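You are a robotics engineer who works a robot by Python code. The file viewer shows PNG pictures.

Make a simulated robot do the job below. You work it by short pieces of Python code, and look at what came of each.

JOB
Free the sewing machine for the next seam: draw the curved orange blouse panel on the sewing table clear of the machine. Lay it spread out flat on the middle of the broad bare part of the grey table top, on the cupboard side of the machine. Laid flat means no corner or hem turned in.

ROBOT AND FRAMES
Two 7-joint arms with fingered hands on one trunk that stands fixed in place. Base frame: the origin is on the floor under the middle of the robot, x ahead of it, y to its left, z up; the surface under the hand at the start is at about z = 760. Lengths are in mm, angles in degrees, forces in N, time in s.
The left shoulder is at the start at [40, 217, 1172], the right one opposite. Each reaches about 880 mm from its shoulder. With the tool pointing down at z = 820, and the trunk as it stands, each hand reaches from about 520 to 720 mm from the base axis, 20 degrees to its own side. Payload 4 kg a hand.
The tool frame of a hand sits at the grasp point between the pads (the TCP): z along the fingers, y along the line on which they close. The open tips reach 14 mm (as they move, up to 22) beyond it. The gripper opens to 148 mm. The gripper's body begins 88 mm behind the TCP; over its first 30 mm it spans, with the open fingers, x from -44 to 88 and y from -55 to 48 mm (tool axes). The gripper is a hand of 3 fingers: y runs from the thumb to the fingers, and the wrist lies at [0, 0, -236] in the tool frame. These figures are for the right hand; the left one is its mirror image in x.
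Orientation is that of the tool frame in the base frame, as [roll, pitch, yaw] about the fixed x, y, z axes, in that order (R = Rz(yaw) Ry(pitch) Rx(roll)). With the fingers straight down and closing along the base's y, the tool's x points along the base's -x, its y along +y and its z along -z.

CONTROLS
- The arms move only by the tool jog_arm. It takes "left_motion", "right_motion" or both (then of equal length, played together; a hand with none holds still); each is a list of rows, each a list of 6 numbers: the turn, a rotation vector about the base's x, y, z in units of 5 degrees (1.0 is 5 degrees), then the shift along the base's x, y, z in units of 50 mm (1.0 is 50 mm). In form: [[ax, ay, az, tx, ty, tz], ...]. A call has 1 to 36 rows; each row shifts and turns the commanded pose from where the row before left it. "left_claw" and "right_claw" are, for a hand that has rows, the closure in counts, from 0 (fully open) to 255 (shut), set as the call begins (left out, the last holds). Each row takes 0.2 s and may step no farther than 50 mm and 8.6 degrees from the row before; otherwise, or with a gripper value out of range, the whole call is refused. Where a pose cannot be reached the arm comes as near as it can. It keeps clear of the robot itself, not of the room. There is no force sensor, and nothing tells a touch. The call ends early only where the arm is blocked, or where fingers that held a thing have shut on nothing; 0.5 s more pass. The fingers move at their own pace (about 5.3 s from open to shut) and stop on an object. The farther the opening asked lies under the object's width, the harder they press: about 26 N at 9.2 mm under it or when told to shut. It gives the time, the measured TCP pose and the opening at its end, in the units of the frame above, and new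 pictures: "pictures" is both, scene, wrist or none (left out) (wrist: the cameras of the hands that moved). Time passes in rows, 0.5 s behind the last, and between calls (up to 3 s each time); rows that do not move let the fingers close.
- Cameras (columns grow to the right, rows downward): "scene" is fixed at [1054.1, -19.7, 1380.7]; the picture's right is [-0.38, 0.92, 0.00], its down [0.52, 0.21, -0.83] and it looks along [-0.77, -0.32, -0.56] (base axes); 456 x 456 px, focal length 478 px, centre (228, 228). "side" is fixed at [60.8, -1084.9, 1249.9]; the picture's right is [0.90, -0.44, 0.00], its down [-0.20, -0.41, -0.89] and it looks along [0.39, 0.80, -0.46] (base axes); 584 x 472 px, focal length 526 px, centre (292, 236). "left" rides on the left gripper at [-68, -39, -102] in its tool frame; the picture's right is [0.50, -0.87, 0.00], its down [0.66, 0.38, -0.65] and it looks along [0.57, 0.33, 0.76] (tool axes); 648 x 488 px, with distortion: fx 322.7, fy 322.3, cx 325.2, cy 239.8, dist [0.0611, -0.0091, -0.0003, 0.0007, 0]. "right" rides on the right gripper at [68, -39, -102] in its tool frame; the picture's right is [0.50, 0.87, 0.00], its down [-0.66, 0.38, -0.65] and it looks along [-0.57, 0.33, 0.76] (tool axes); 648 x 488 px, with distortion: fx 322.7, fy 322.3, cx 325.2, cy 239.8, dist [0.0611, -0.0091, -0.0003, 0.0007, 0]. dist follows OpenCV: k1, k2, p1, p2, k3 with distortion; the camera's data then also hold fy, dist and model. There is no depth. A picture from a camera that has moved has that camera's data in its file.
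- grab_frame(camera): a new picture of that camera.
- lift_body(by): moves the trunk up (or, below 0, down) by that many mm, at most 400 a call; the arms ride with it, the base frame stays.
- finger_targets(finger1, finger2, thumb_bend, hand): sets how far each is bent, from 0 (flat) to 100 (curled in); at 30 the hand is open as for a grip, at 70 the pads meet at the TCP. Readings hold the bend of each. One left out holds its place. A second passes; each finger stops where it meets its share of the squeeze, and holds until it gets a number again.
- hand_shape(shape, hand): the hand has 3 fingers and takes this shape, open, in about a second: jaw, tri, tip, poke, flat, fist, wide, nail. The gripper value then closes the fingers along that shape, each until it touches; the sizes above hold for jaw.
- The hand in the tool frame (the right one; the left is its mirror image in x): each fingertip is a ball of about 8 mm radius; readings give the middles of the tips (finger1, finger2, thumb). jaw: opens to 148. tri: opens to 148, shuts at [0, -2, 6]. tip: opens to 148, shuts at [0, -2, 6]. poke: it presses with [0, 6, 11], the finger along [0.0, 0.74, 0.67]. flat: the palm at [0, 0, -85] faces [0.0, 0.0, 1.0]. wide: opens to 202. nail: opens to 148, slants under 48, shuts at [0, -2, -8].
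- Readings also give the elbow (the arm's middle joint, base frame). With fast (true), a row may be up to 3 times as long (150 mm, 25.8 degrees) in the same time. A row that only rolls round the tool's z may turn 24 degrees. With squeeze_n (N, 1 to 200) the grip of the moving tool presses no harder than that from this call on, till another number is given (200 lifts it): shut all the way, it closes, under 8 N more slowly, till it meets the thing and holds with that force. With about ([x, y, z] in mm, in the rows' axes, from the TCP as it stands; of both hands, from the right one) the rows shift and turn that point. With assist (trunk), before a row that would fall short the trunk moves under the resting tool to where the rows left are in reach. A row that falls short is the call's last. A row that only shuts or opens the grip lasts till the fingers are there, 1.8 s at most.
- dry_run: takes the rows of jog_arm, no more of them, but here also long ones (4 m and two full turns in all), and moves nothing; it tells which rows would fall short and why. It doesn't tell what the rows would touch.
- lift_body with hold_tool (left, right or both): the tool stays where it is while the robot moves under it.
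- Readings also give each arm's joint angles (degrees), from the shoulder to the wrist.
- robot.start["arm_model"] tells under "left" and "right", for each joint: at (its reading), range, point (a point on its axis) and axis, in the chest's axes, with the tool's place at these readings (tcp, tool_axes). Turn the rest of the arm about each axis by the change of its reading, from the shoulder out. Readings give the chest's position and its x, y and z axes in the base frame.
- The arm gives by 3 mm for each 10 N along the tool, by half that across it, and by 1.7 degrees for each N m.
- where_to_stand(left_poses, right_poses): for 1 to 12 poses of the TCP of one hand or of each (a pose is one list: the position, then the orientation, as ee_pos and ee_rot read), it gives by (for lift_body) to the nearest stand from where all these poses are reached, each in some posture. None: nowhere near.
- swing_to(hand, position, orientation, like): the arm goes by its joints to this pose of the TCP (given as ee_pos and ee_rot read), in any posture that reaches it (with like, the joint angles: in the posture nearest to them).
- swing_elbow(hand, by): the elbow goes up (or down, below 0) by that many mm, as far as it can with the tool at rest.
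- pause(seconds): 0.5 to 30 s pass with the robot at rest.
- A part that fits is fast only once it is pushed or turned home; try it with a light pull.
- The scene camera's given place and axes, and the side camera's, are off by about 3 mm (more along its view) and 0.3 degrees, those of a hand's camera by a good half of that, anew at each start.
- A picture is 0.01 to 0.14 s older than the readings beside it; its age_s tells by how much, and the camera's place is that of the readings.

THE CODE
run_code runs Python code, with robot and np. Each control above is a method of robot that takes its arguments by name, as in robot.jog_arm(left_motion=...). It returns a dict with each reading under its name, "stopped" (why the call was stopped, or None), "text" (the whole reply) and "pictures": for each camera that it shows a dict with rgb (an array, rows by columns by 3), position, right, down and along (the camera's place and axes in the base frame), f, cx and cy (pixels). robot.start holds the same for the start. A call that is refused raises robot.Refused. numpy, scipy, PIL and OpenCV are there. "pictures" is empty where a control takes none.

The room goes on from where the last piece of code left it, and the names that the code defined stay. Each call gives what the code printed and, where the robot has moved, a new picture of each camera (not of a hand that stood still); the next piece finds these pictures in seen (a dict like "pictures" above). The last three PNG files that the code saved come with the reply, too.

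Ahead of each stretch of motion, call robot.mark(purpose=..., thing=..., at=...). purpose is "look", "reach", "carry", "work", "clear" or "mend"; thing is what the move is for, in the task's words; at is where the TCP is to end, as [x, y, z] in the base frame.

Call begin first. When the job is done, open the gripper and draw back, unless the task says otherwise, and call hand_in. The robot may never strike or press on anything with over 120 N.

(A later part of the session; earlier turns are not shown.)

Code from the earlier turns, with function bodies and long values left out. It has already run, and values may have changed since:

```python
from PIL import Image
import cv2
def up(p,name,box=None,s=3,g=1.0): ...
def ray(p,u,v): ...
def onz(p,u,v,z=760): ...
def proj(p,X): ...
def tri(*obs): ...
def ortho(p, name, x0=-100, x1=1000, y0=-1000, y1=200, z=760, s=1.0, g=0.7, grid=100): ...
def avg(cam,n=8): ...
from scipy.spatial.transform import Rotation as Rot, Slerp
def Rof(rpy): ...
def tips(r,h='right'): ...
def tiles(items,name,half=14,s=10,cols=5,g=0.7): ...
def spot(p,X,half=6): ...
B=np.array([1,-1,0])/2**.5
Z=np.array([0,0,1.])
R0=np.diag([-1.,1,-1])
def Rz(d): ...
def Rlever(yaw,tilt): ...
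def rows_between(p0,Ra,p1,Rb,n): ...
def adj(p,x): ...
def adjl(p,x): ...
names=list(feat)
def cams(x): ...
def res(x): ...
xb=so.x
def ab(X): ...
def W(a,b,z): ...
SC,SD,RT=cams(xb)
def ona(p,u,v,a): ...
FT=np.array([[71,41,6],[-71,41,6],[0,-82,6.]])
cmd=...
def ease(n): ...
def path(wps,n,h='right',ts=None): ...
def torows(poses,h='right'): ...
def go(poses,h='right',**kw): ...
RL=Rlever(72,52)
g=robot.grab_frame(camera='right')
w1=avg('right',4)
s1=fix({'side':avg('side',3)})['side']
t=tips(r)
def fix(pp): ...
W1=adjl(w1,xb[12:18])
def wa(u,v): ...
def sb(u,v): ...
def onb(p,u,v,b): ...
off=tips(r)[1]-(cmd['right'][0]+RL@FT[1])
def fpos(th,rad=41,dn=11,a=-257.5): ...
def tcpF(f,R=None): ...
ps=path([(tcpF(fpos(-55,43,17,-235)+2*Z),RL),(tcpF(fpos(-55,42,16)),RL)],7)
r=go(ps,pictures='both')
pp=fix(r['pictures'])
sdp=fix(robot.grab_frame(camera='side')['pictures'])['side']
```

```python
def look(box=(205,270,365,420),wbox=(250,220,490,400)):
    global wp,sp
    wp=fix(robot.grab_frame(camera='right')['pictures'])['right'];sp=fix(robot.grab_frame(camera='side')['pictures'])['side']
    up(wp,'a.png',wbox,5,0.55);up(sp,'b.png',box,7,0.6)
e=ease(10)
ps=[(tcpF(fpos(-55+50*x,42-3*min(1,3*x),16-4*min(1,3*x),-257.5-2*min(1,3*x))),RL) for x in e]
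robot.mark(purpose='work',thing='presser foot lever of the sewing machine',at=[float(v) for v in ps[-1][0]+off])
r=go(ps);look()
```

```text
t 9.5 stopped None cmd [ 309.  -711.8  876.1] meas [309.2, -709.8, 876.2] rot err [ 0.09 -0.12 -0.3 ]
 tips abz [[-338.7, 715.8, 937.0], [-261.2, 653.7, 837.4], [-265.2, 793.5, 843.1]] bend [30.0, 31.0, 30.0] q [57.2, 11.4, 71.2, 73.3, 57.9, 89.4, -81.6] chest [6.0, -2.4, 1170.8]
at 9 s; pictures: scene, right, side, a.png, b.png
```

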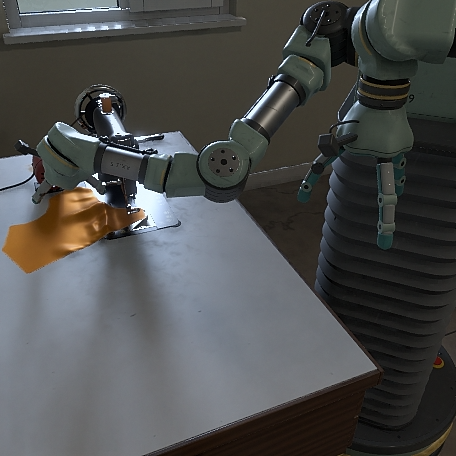

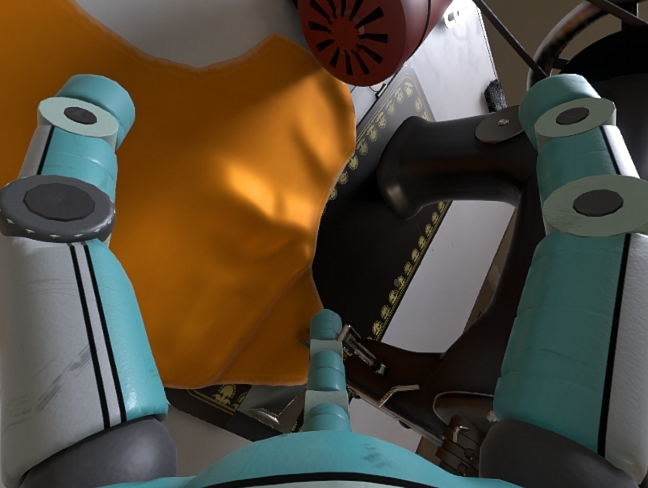

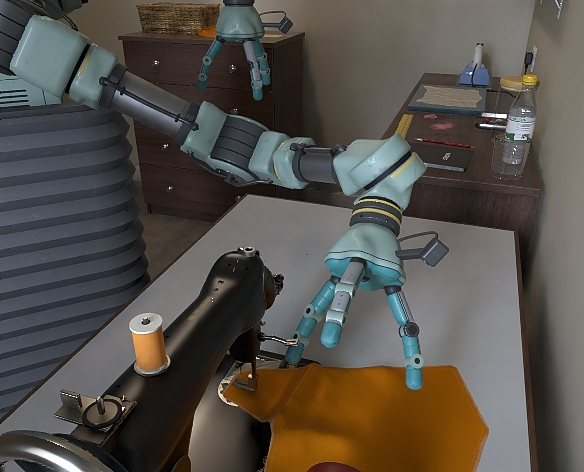

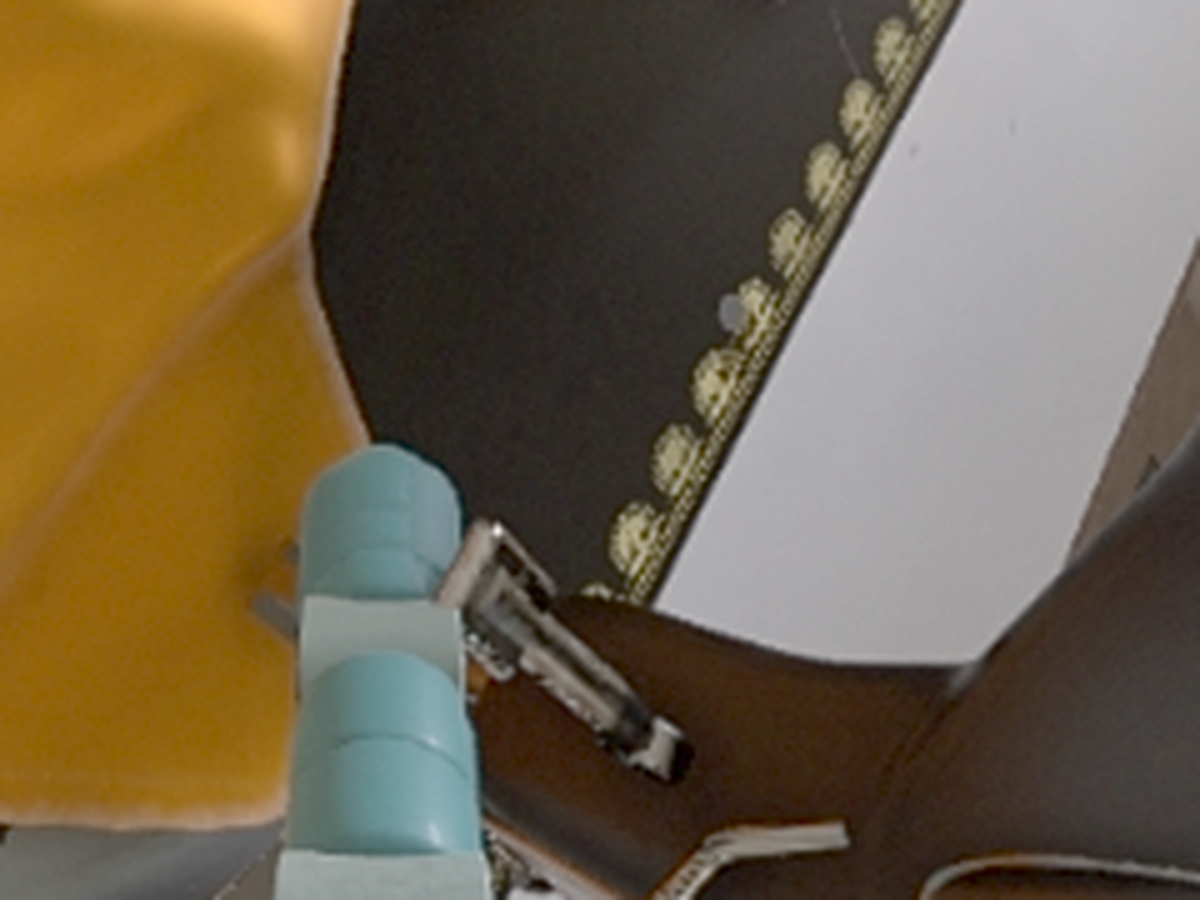

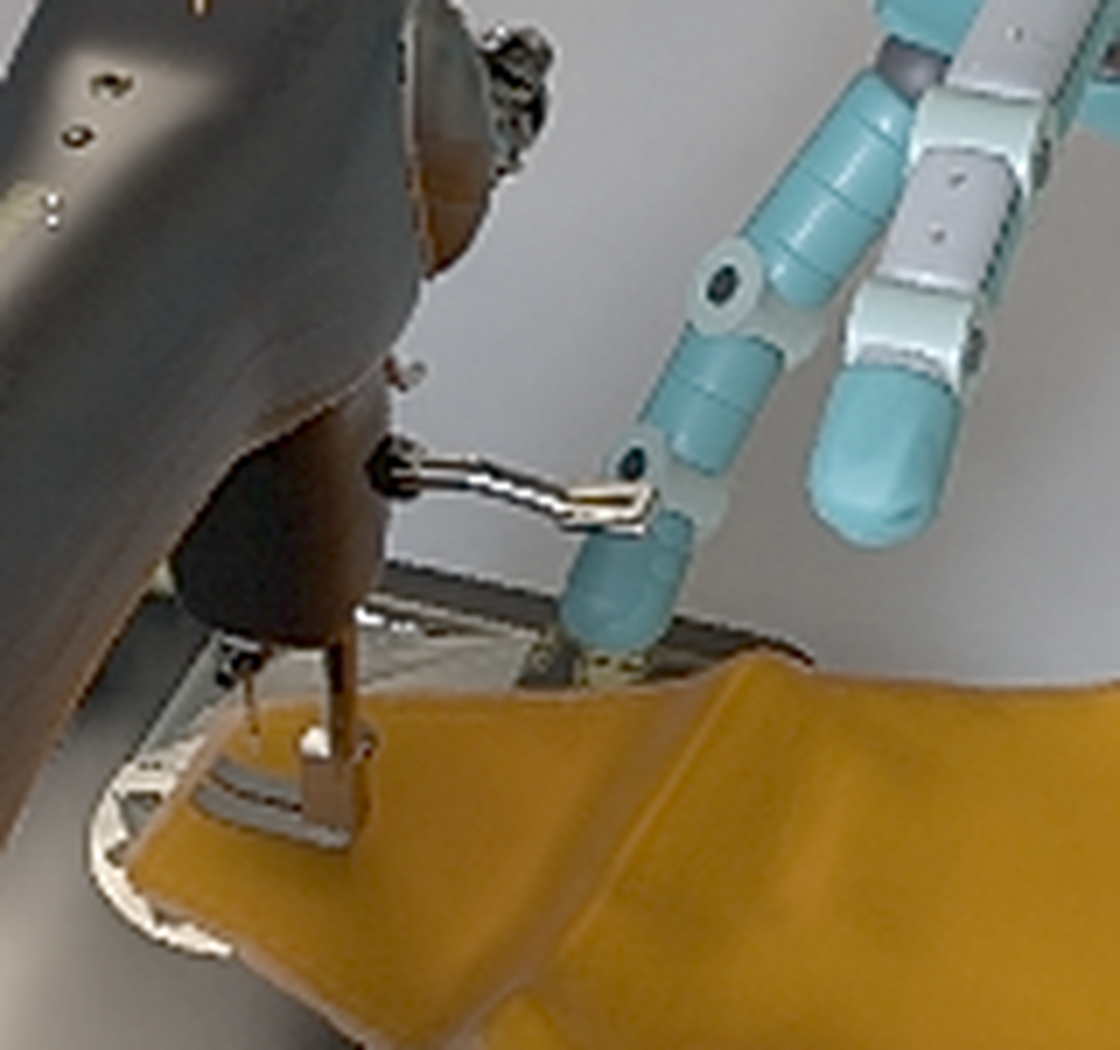

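```python
X,e=tri((sp,205+645/7,270+525/7),(wp,250+488/5,220+522/5));print('lever tip',ab(X),e)
print('foot heel now',ab(ona(sp,205+345/7,270+845/7,-263.8)))
def omask(im):
    h=cv2.cvtColor(im,cv2.COLOR_RGB2HSV)
    m=((h[...,0]>9)&(h[...,0]<26)&(h[...,1]>55)&(h[...,2]>45)).astype(np.uint8)
    m=cv2.morphologyEx(m,cv2.MORPH_OPEN,np.ones((5,5),np.uint8))
    n,l,st,c=cv2.connectedComponentsWithStats(m);i=1+st[1:,4].argmax()
    cs,_=cv2.findContours((l==i).astype(np.uint8),cv2.RETR_EXTERNAL,cv2.CHAIN_APPROX_NONE)
    return max(cs,key=len)
def outline(p,x0,x1,y0,y1,z=761):
    c=omask(ortho(p,None,x0,x1,y0,y1,z,1,1.0));M=cv2.moments(c)
    pl=cv2.approxPolyDP(c,3,True)[:,0]
    return M['m00'],np.array([x1-M['m01']/M['m00'],y1-M['m10']/M['m00'],z]),np.c_[x1-pl[:,1],y1-pl[:,0]]
ar,cen0,pl0=outline(SC,130,540,-860,-520);print(ar,cen0,ab(cen0),pl0.tolist())
print('table',ab(onz(SC,377.5,370,759)),ab(onz(SC,180,131.5,759)),ab(onz(SC,150,455,759)),'bed end',ab(onz(SC,178,226,760)),ab(onz(SC,110,239.5,760)))
RC=Rz(97.5)@R0
G=np.array([402,-704,796.])
mid=W(-232,745,852);Rm=Slerp([0,1],Rot.from_matrix([RL,RC]))(0.45).as_matrix()
ps=path([(mid,Rm),(G,RC)],13)
for q,Q in ps: print(ab(q+FT@Q.T).round().tolist())
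print((G+FT@RC.T).round())
rows=np.array(torows(ps));print(np.linalg.norm(rows[:,:3],axis=1).max()*5)
print(robot.dry_run(right_motion=torows(ps+[(G-23*Z,RC),(G-23*Z+W(70,20,0),RC),(G-23*Z+W(358,-115,0),RC)]))['text'])
```

```text
lever tip [-261.9  658.3  857.2] [0.2, 0.2]
foot heel now [-263.8  602.2  771.6]
56528.5 [ 331.26623444 -716.97863615  761.        ] [-272.7  741.2  761. ] [[509, -678], [494, -668], [409, -637], [380, -619], [340, -609], [320, -610], [298, -591], [268, -586], [248, -574], [232, -572], [205, -596], [212, -616], [220, -613], [221, -607], [213, -594], [223, -588], [247, -604], [219, -630], [219, -641], [229, -660], [224, -679], [227, -684], [215, -699], [214, -711], [198, -746], [172, -767], [173, -800], [178, -813], [203, -829], [252, -837], [308, -800], [338, -799], [365, -810], [382, -831], [392, -834], [469, -783]]
table [352.4 334.5 759. ] [-709.6  324.4  759. ] [351.6 711.5 759. ] bed end [-169.9  504.3  760. ] [-175.9  661.7  760. ]
[[-336.0, 721.0, 934.0], [-256.0, 654.0, 837.0], [-258.0, 796.0, 842.0]]
[[-331.0, 725.0, 928.0], [-247.0, 656.0, 837.0], [-246.0, 798.0, 840.0]]
[[-324.0, 731.0, 921.0], [-237.0, 658.0, 836.0], [-232.0, 800.0, 837.0]]
[[-318.0, 738.0, 912.0], [-227.0, 660.0, 835.0], [-217.0, 802.0, 834.0]]
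[[-311.0, 747.0, 901.0], [-218.0, 664.0, 832.0], [-203.0, 805.0, 830.0]]
[[-306.0, 756.0, 888.0], [-211.0, 668.0, 829.0], [-190.0, 809.0, 826.0]]
[[-302.0, 766.0, 873.0], [-206.0, 674.0, 825.0], [-179.0, 813.0, 821.0]]
[[-299.0, 776.0, 857.0], [-202.0, 679.0, 820.0], [-169.0, 817.0, 816.0]]
[[-295.0, 786.0, 841.0], [-200.0, 684.0, 814.0], [-161.0, 820.0, 810.0]]
[[-293.0, 795.0, 825.0], [-200.0, 689.0, 807.0], [-155.0, 824.0, 804.0]]
[[-291.0, 803.0, 810.0], [-200.0, 694.0, 800.0], [-152.0, 827.0, 798.0]]
[[-290.0, 809.0, 798.0], [-202.0, 698.0, 794.0], [-149.0, 830.0, 793.0]]
[[-289.0, 813.0, 790.0], [-203.0, 701.0, 790.0], [-148.0, 832.0, 790.0]]
[[ 371. -780.  790.]
 [ 352. -639.  790.]
 [ 483. -693.  790.]]
5.840982909430091
every row is in reach
right fingertips at the last pose, as now bent (base frame): [[542.0, -443.0, 769.0], [525.0, -304.0, 768.0], [655.0, -357.0, 769.0]]
at 9 s; pictures: scene, side
```

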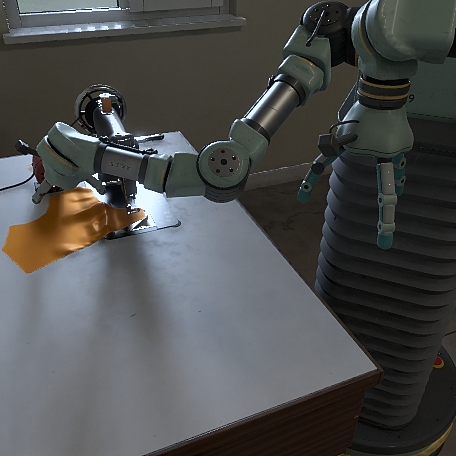

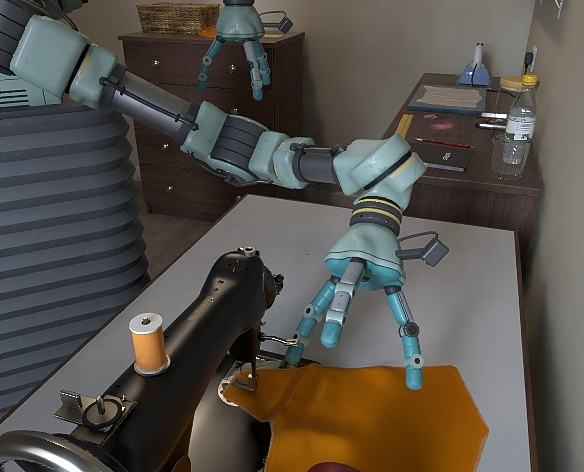

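```python
robot.mark(purpose='reach',thing='orange blouse panel',at=[402,-704,774])
r=go(ps);look((200,250,520,472),(0,0,648,488))
up(wp,'a.png',None,2,0.6);up(sp,'b.png',(200,250,520,472),4,0.6)
t=tips(r);scp=fix(robot.grab_frame(camera='scene')['pictures'])['scene']
tiles([(sp,t[i],'tip%d'%i) for i in range(3)]+[(scp,t[i],'tip%d'%i) for i in range(3)],'c.png',half=16,s=10,cols=3)
```

```text
t 12.7 stopped None cmd [ 402. -704.  796.] meas [402.5, -702.5, 797.3] rot err [ 0.07  0.21 -0.1 ]
 tips abz [[-288.2, 812.5, 791.2], [-201.7, 700.7, 791.6], [-147.1, 831.1, 791.1]] bend [30.0, 30.0, 30.0] q [71.8, 32.3, 94.2, 45.1, 74.1, 100.2, -117.2] chest [5.2, -3.1, 1170.8]
at 13 s; pictures: scene, right, side, a.png, b.png, c.png
```

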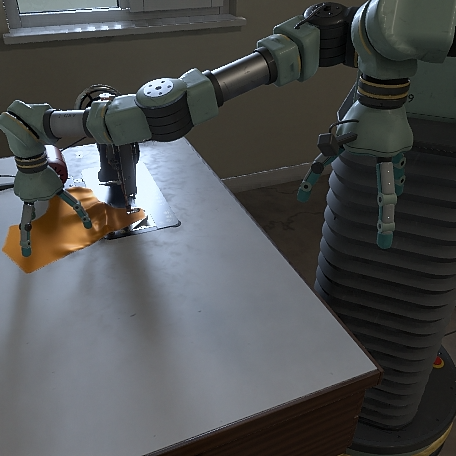

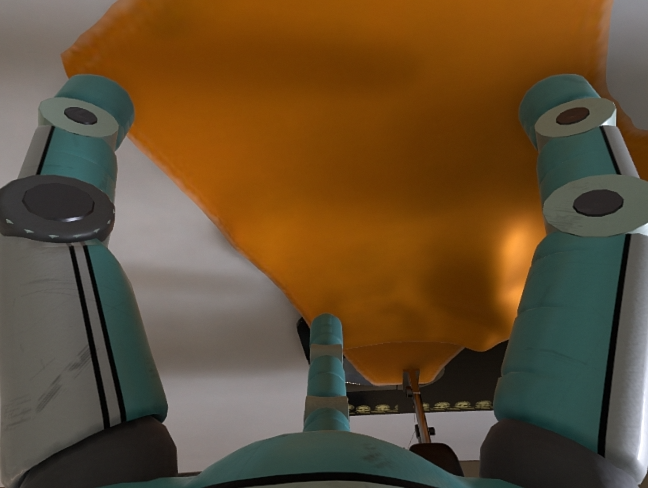

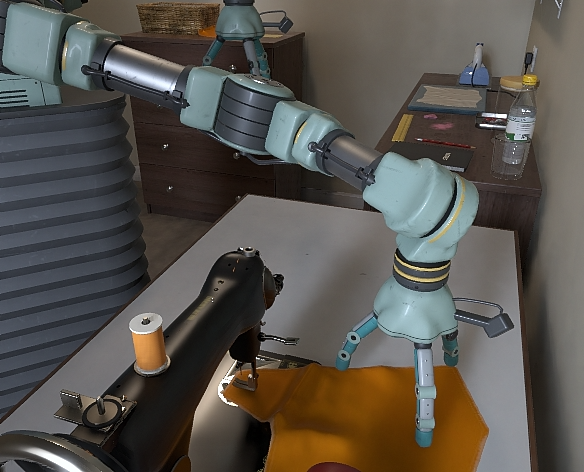

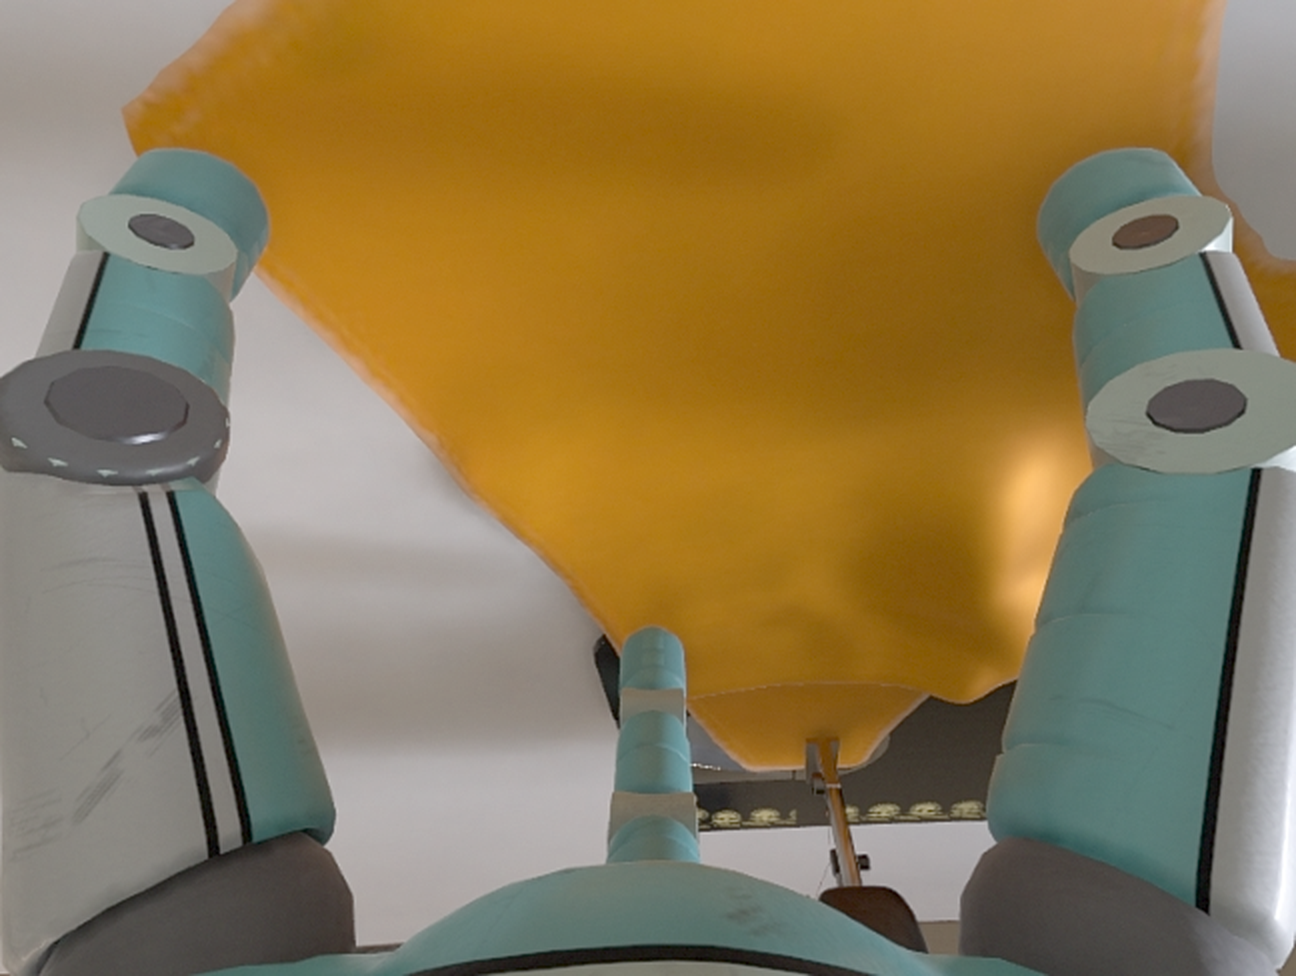

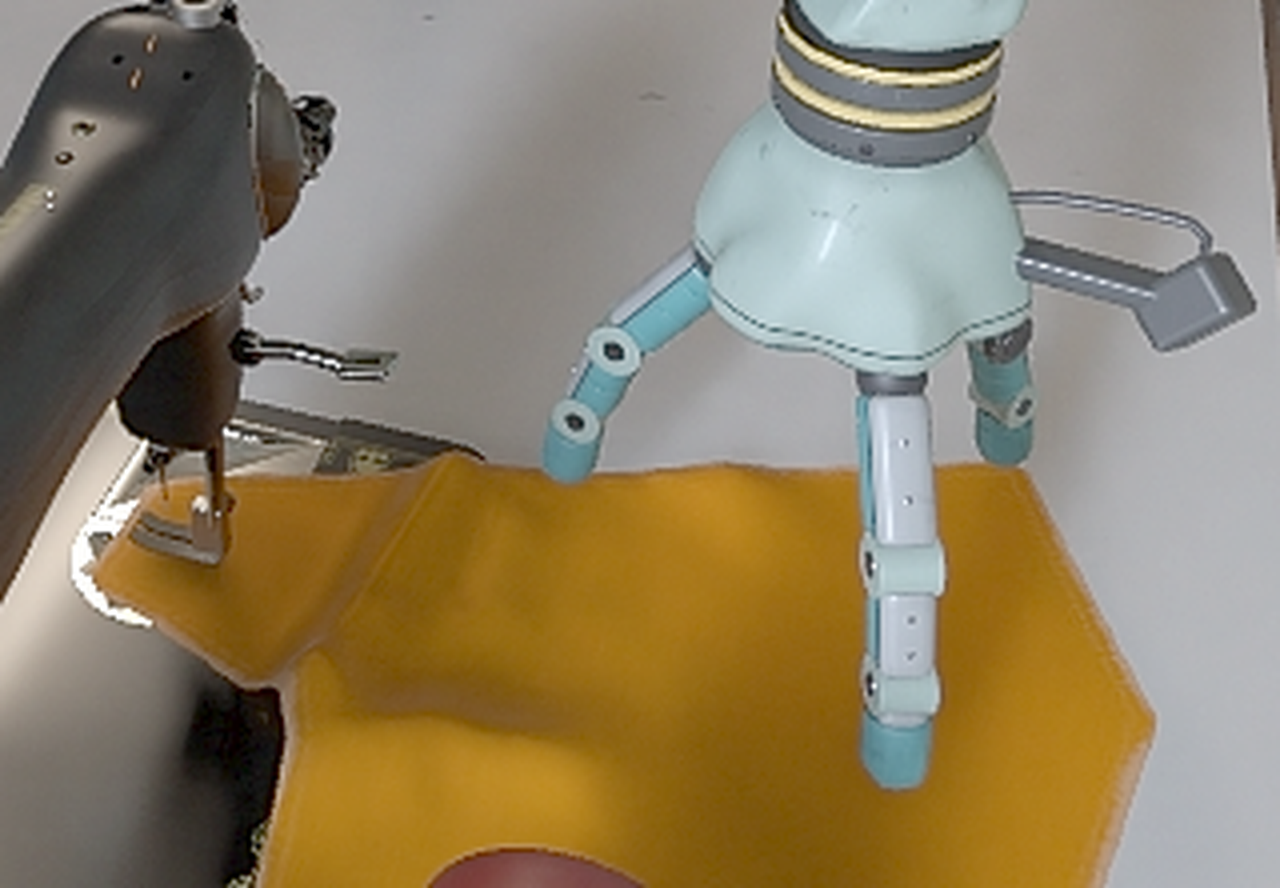

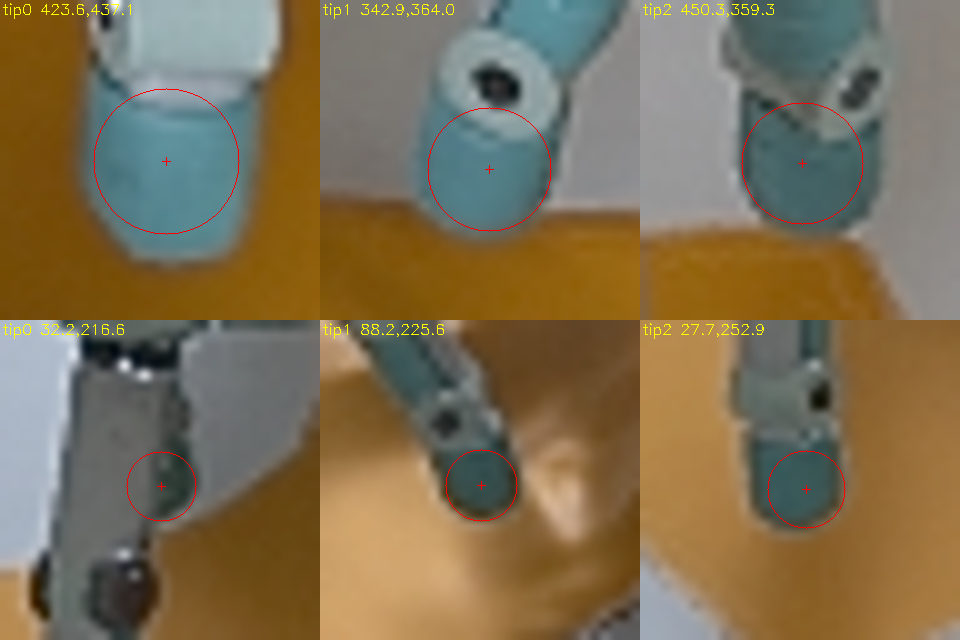

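```python
wh=wp
r=go(path([(np.array([402,-705,772.]),RC)],6));look()
print(r['right_fingertips'])
up(wp,'a.png',None,2,0.6);up(sp,'b.png',(200,250,520,472),4,0.6)
```

```text
t 14.3 stopped None cmd [ 402. -705.  772.] meas [401.9, -702.4, 774.7] rot err [-0.03  0.2  -0.  ]
 tips abz [[-288.5, 812.2, 768.7], [-202.2, 700.2, 768.8], [-147.3, 830.5, 768.5]] bend [30.0, 30.0, 30.0] q [69.0, 33.1, 95.5, 41.8, 76.8, 97.3, -114.2] chest [5.1, -3.0, 1170.8]
[[71.1, 41.2, 6.1], [-70.3, 40.9, 6.0], [-0.3, -81.9, 5.9]]
at 14 s; pictures: scene, right, side, a.png, b.png
```

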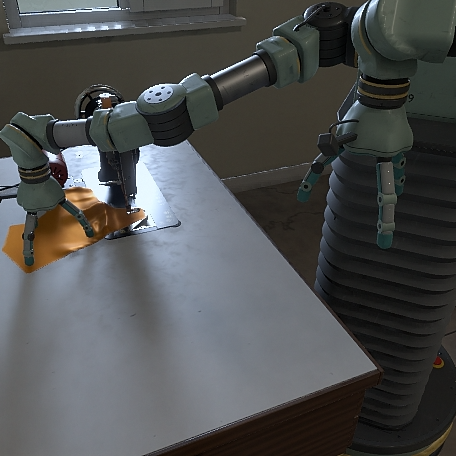

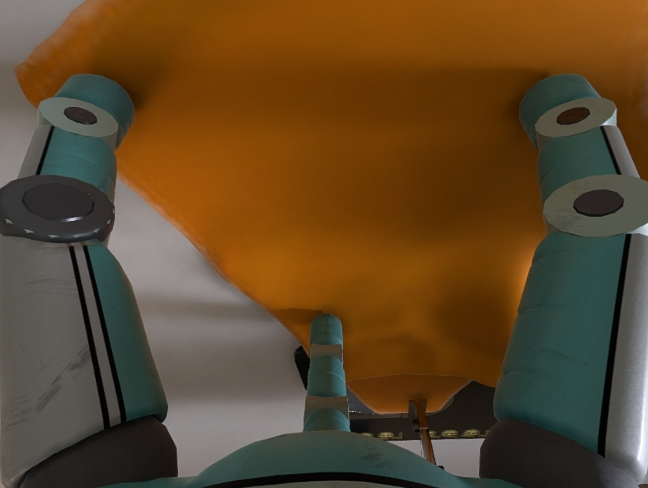

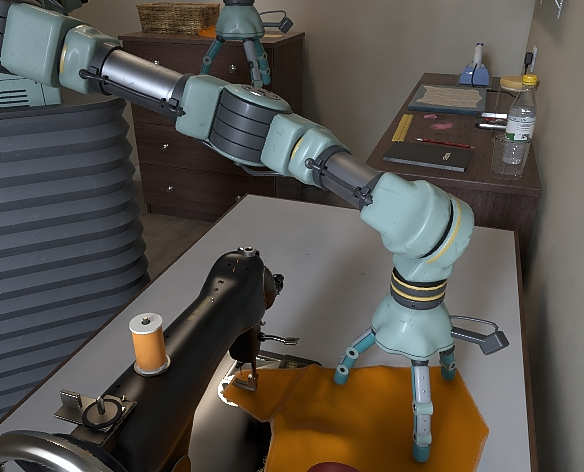

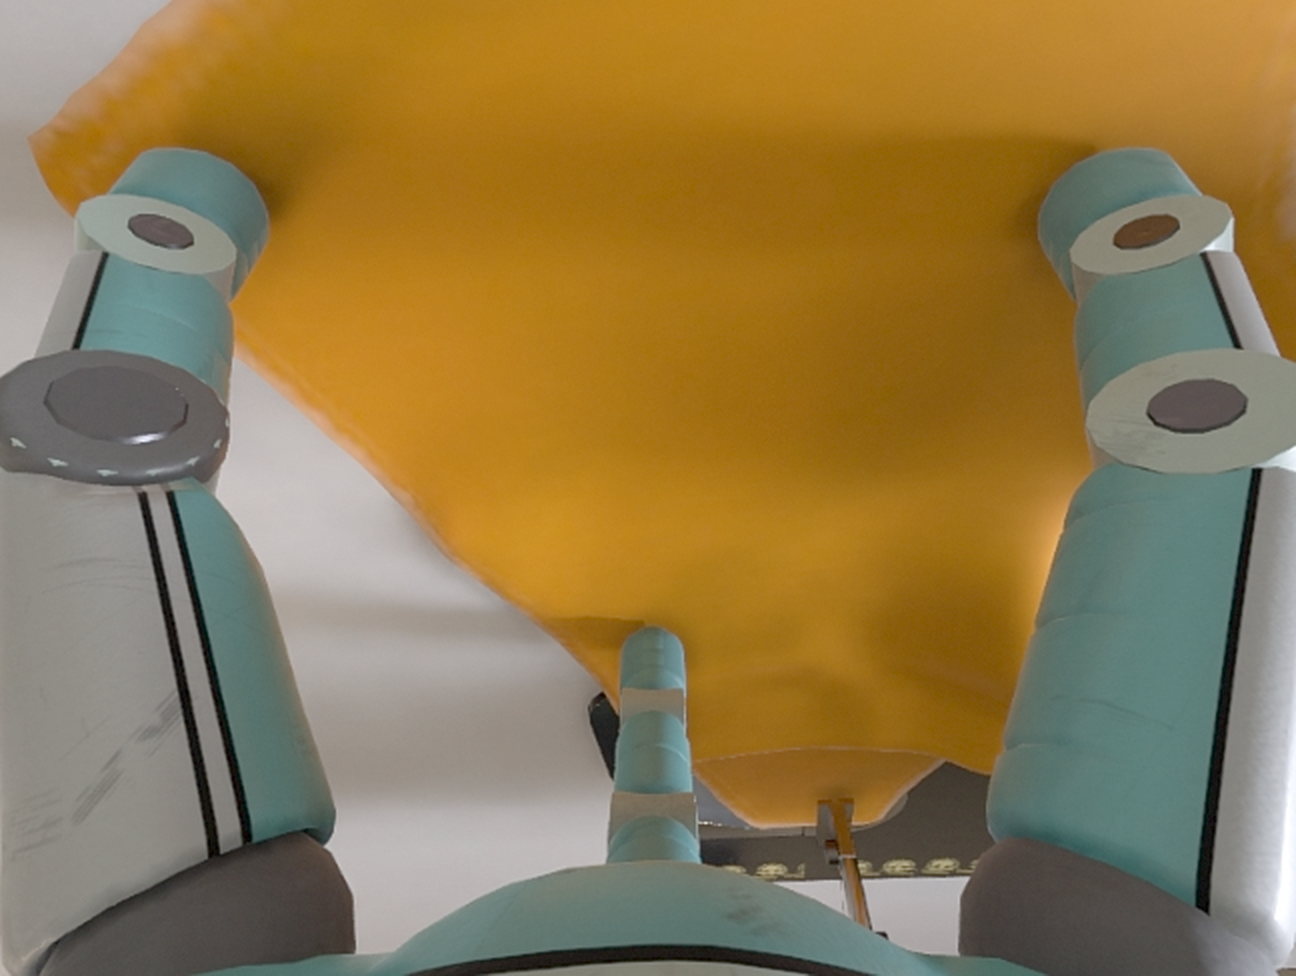

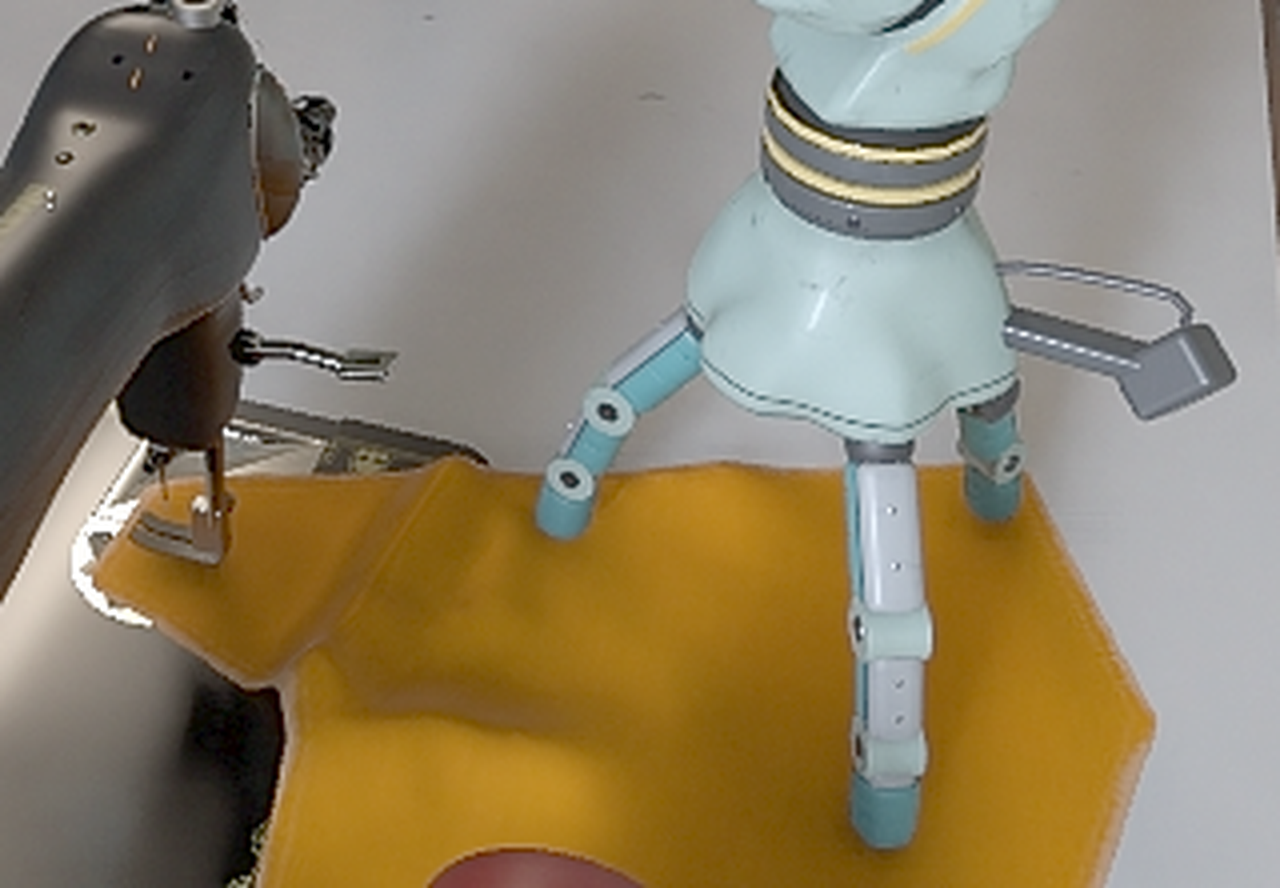

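```python
G0=np.array([402,-705,770.5])
TGT=W(88,631,0);D=TGT-np.r_[cen0[:2],0];print(TGT,D)
robot.mark(purpose='carry',thing='orange blouse panel',at=[float(v) for v in G0+D+[0,0,4]])
wpress=wp
ps=[(G0,RC)]+[(G0+W(46*x,18*(1-(1-x)**1.5),0),RC) for x in ease(8)]
r=go(ps);look()
print(r['right_fingertips'])
up(wp,'a.png',None,2,0.6);up(sp,'b.png',(200,250,540,472),4,0.6)
```

```text
[ 508.40977567 -383.95898218    0.        ] [177.14354124 333.01965396   0.        ]
t 16.6 stopped None cmd [ 447.3 -685.2  770.5] meas [447.2, -684.5, 774.0] rot err [ 0.09  0.11 -0.4 ]
 tips abz [[-245.7, 831.2, 767.6], [-157.0, 718.1, 768.2], [-103.0, 850.3, 768.0]] bend [29.0, 30.0, 30.0] q [69.5, 34.2, 93.2, 30.0, 77.2, 95.2, -102.1] chest [6.2, -2.9, 1171.3]
[[72.3, 42.4, 6.3], [-71.4, 41.9, 6.0], [-0.3, -81.9, 5.9]]
at 17 s; pictures: scene, right, side, a.png, b.png
```

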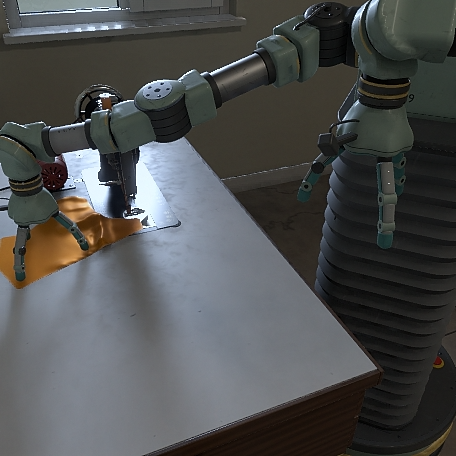

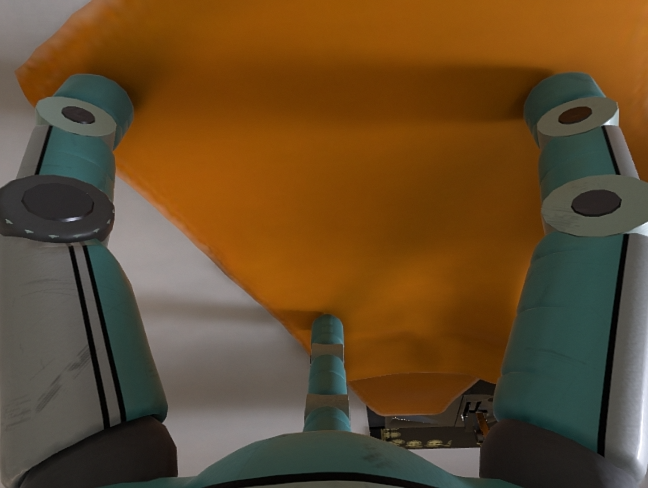

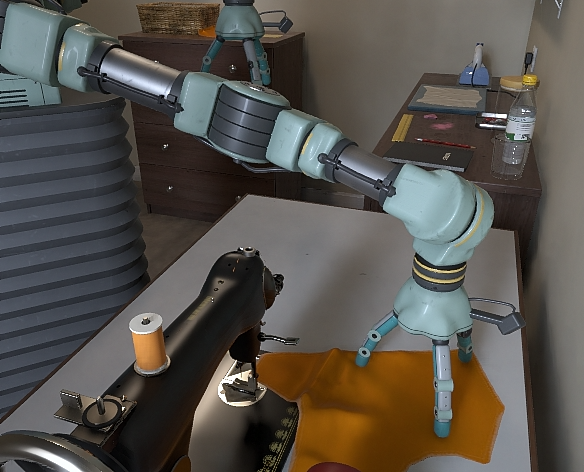

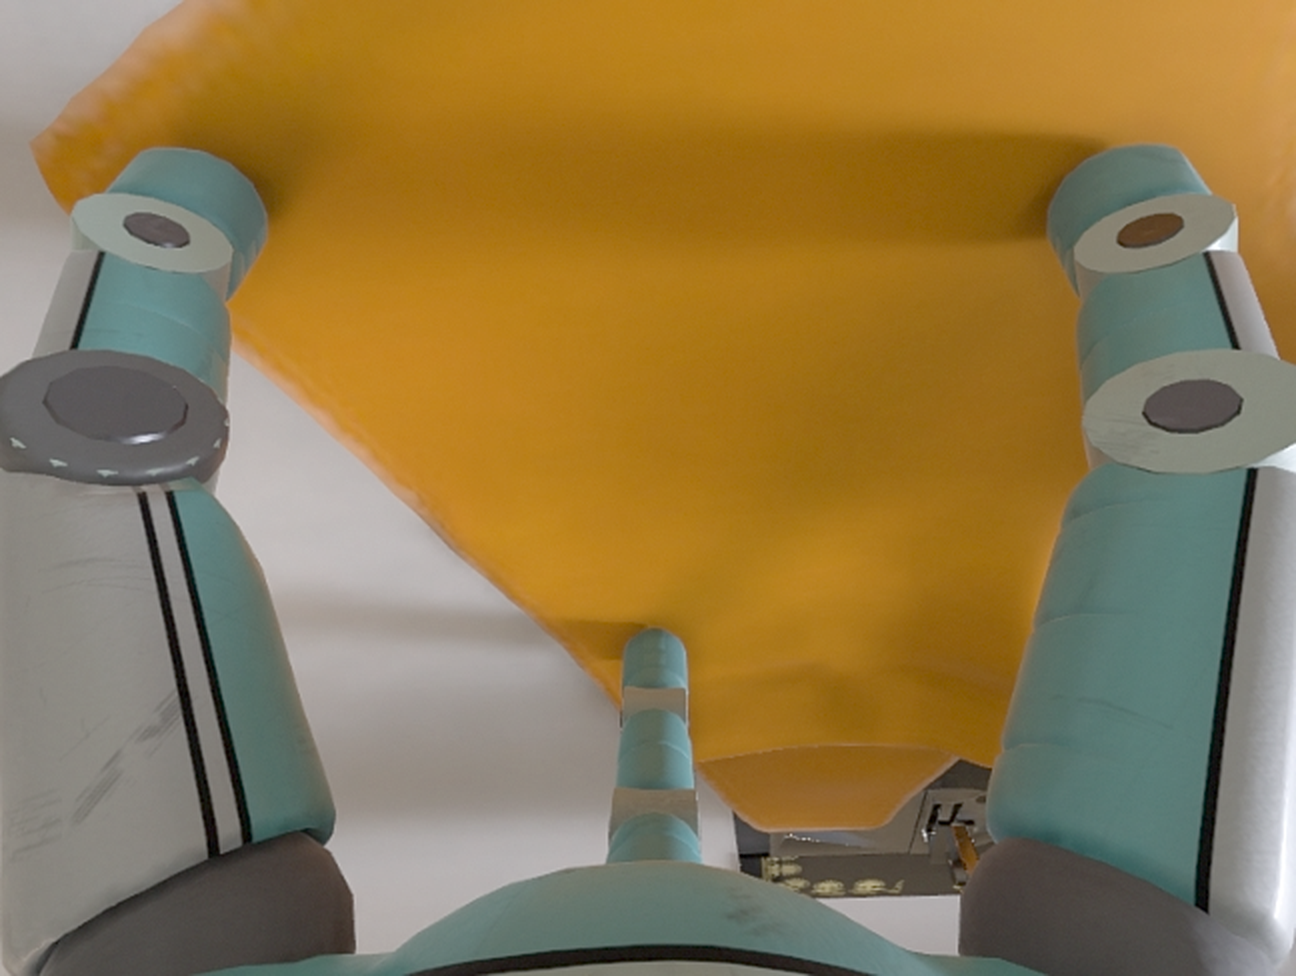

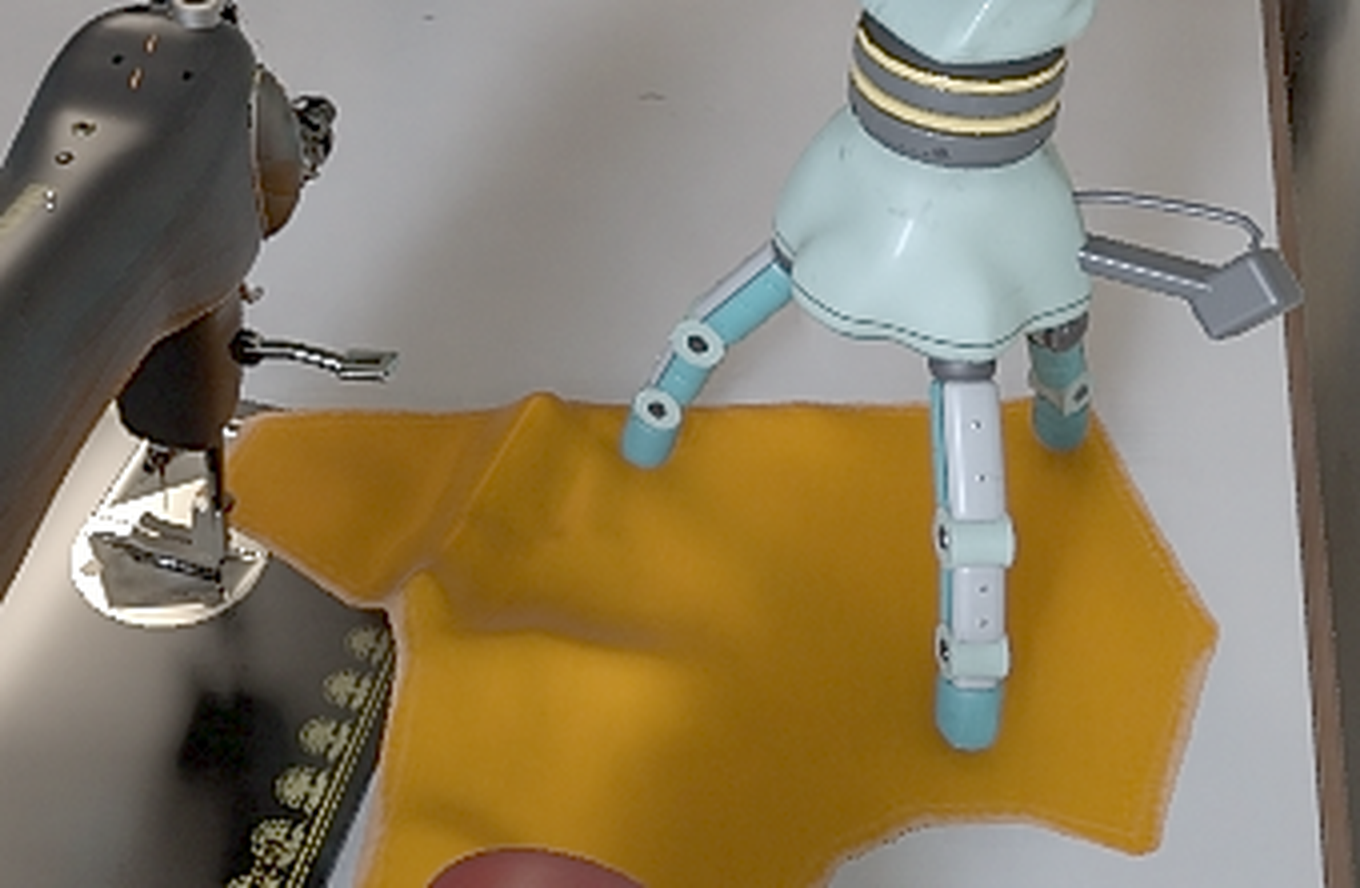

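```python
p1=cmd['right'][0].copy()
rel=np.array([402,-703.5,0])-np.r_[cen0[:2],0]
TH=48
pe=TGT+Rz(TH)@rel;pe[2]=770.5
c1=p1+110*np.array([np.cos(np.radians(46)),np.sin(np.radians(46)),0]);c2=pe-150*np.array([np.cos(np.radians(86)),np.sin(np.radians(86)),0])
def bez(t): return (1-t)**3*p1+3*t*(1-t)**2*c1+3*t*t*(1-t)*c2+t**3*pe
def yaw(t): return TH*(1-(1-t)**1.7)
import matplotlib
```

```text
Traceback (most recent call last):
  File "code16", line 9, in <module>
    import matplotlib
ModuleNotFoundError: No module named 'matplotlib'
at 17 s; pictures: none, as the robot has not moved
```

```python
def yaw(t): return TH*(1-(1-t)**1.5)
im=np.full((900,800,3),255,np.uint8)
def px(X):
    q=ab(X);return np.stack([q[...,1]-250,400-q[...,0]],-1).astype(np.int32)
cv2.polylines(im,[px(np.array([W(350,333,0),W(350,928,0),W(-500,928,0),W(-500,333,0)]))],True,(0,0,0))
cv2.polylines(im,[px(np.array([W(-173,500,0),W(-173,676,0),W(-500,676,0),W(-500,500,0)]))],True,(0,0,0))
cv2.polylines(im,[px(np.array([W(-251,572,0),W(-251,603,0),W(-264,603,0),W(-264,572,0)]))],True,(255,0,0),2)
ol=np.array([[509,-678],[310,-602],[236,-565],[204,-594],[228,-660],[214,-711],[172,-767],[178,-813],[252,-837],[308,-800],[338,-799],[392,-834],[469,-783]]);ol=np.c_[ol,np.zeros(len(ol))]-[402,-703.5,0]
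for t in np.linspace(0,1,7):
    cv2.polylines(im,[px(bez(t)+ol@Rz(yaw(t)).T)],True,(int(255*t),120,int(255*(1-t))),2 if t==1 else 1)
    d=bez(t+1e-3)-bez(t);print(round(t,2),bez(t).round(),round(135+yaw(t)-np.degrees(np.arctan2(d[1],d[0]))))
Image.fromarray(im).save('a.png')
ps=[(bez(t),Rz(yaw(t))@RC) for t in np.clip(ease(30),0,1)]
print(robot.dry_run(right_motion=torows(ps))['text'])
```

```text
0.0 [ 447. -685.  770.] 89
0.17 [ 480. -641.  771.] 87
0.33 [ 504. -589.  771.] 87
0.5 [ 521. -530.  770.] 89
0.67 [ 533. -465.  770.] 91
0.83 [ 540. -396.  770.] 95
1.0 [ 546. -322.  770.] 97
every row is in reach
right fingertips at the last pose, as now bent (base frame): [[581.0, -396.0, 766.0], [463.0, -315.0, 766.0], [592.0, -253.0, 766.0]]
at 17 s; pictures: scene, side, a.png
```

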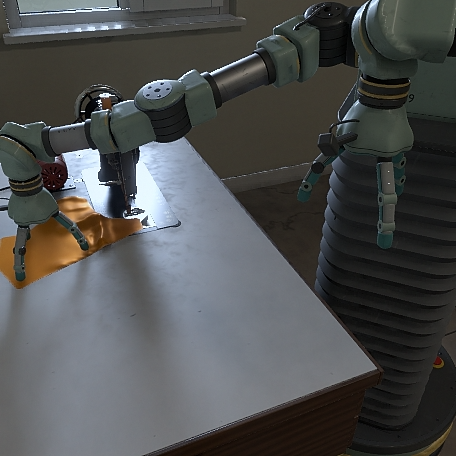

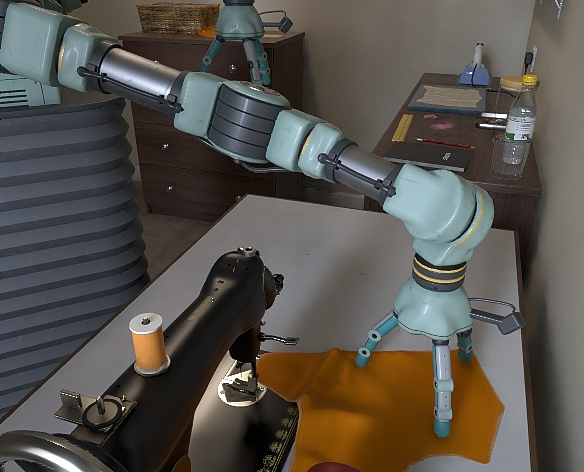

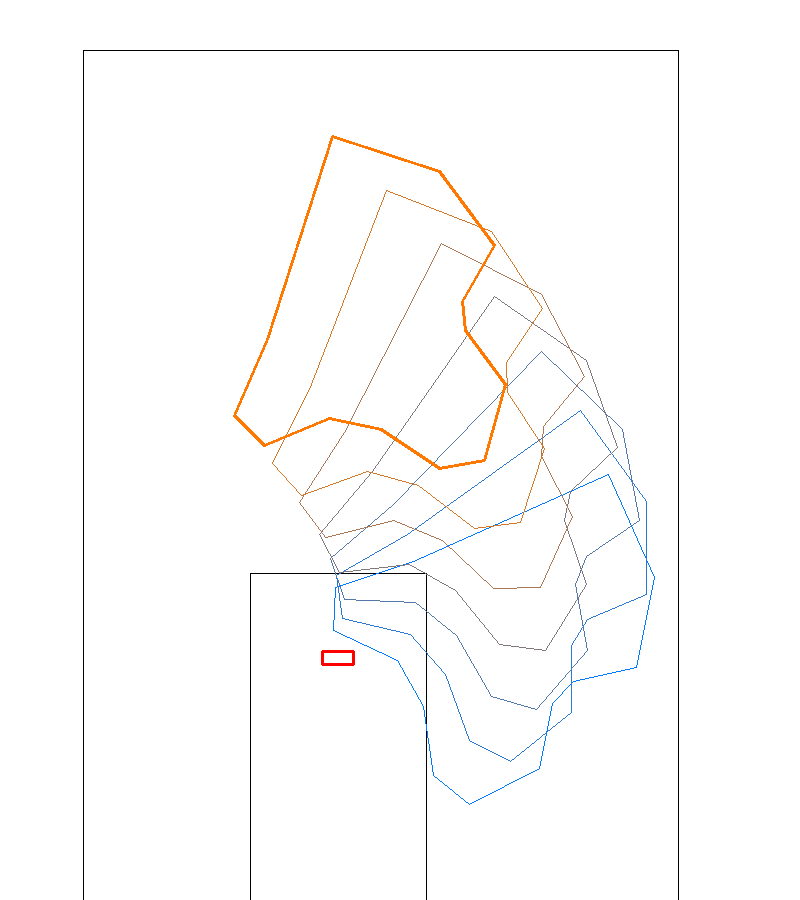

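```python
robot.mark(purpose='carry',thing='orange blouse panel',at=[float(pe[0]),float(pe[1]),774])
ps=[(bez(t),Rz(yaw(t))@RC) for t in 0.62*np.clip(ease(19),0,1)]
r=go(ps);look()
print(r['right_fingertips'])
scp=fix(robot.grab_frame(camera='scene')['pictures'])['scene']
ortho(scp,'a.png',200,750,-750,-150,761,2,grid=50);up(sp,'b.png',(200,200,540,422),4,0.6)
```

```text
t 20.9 stopped None cmd [ 529.8 -484.1  770.5] meas [528.0, -483.3, 773.7] rot err [ 0.07 -0.07 -0.26]
 tips abz [[-10.9, 785.0, 767.4], [-8.2, 644.5, 767.9], [113.5, 716.2, 767.9]] bend [30.0, 30.0, 30.0] q [74.3, -0.5, 94.6, 65.8, 74.3, 94.8, -139.8] chest [5.6, -0.8, 1171.5]
[[70.6, 41.3, 6.2], [-69.9, 41.0, 5.7], [-0.3, -81.9, 5.9]]
at 21 s; pictures: scene, right, side, a.png, b.png
```

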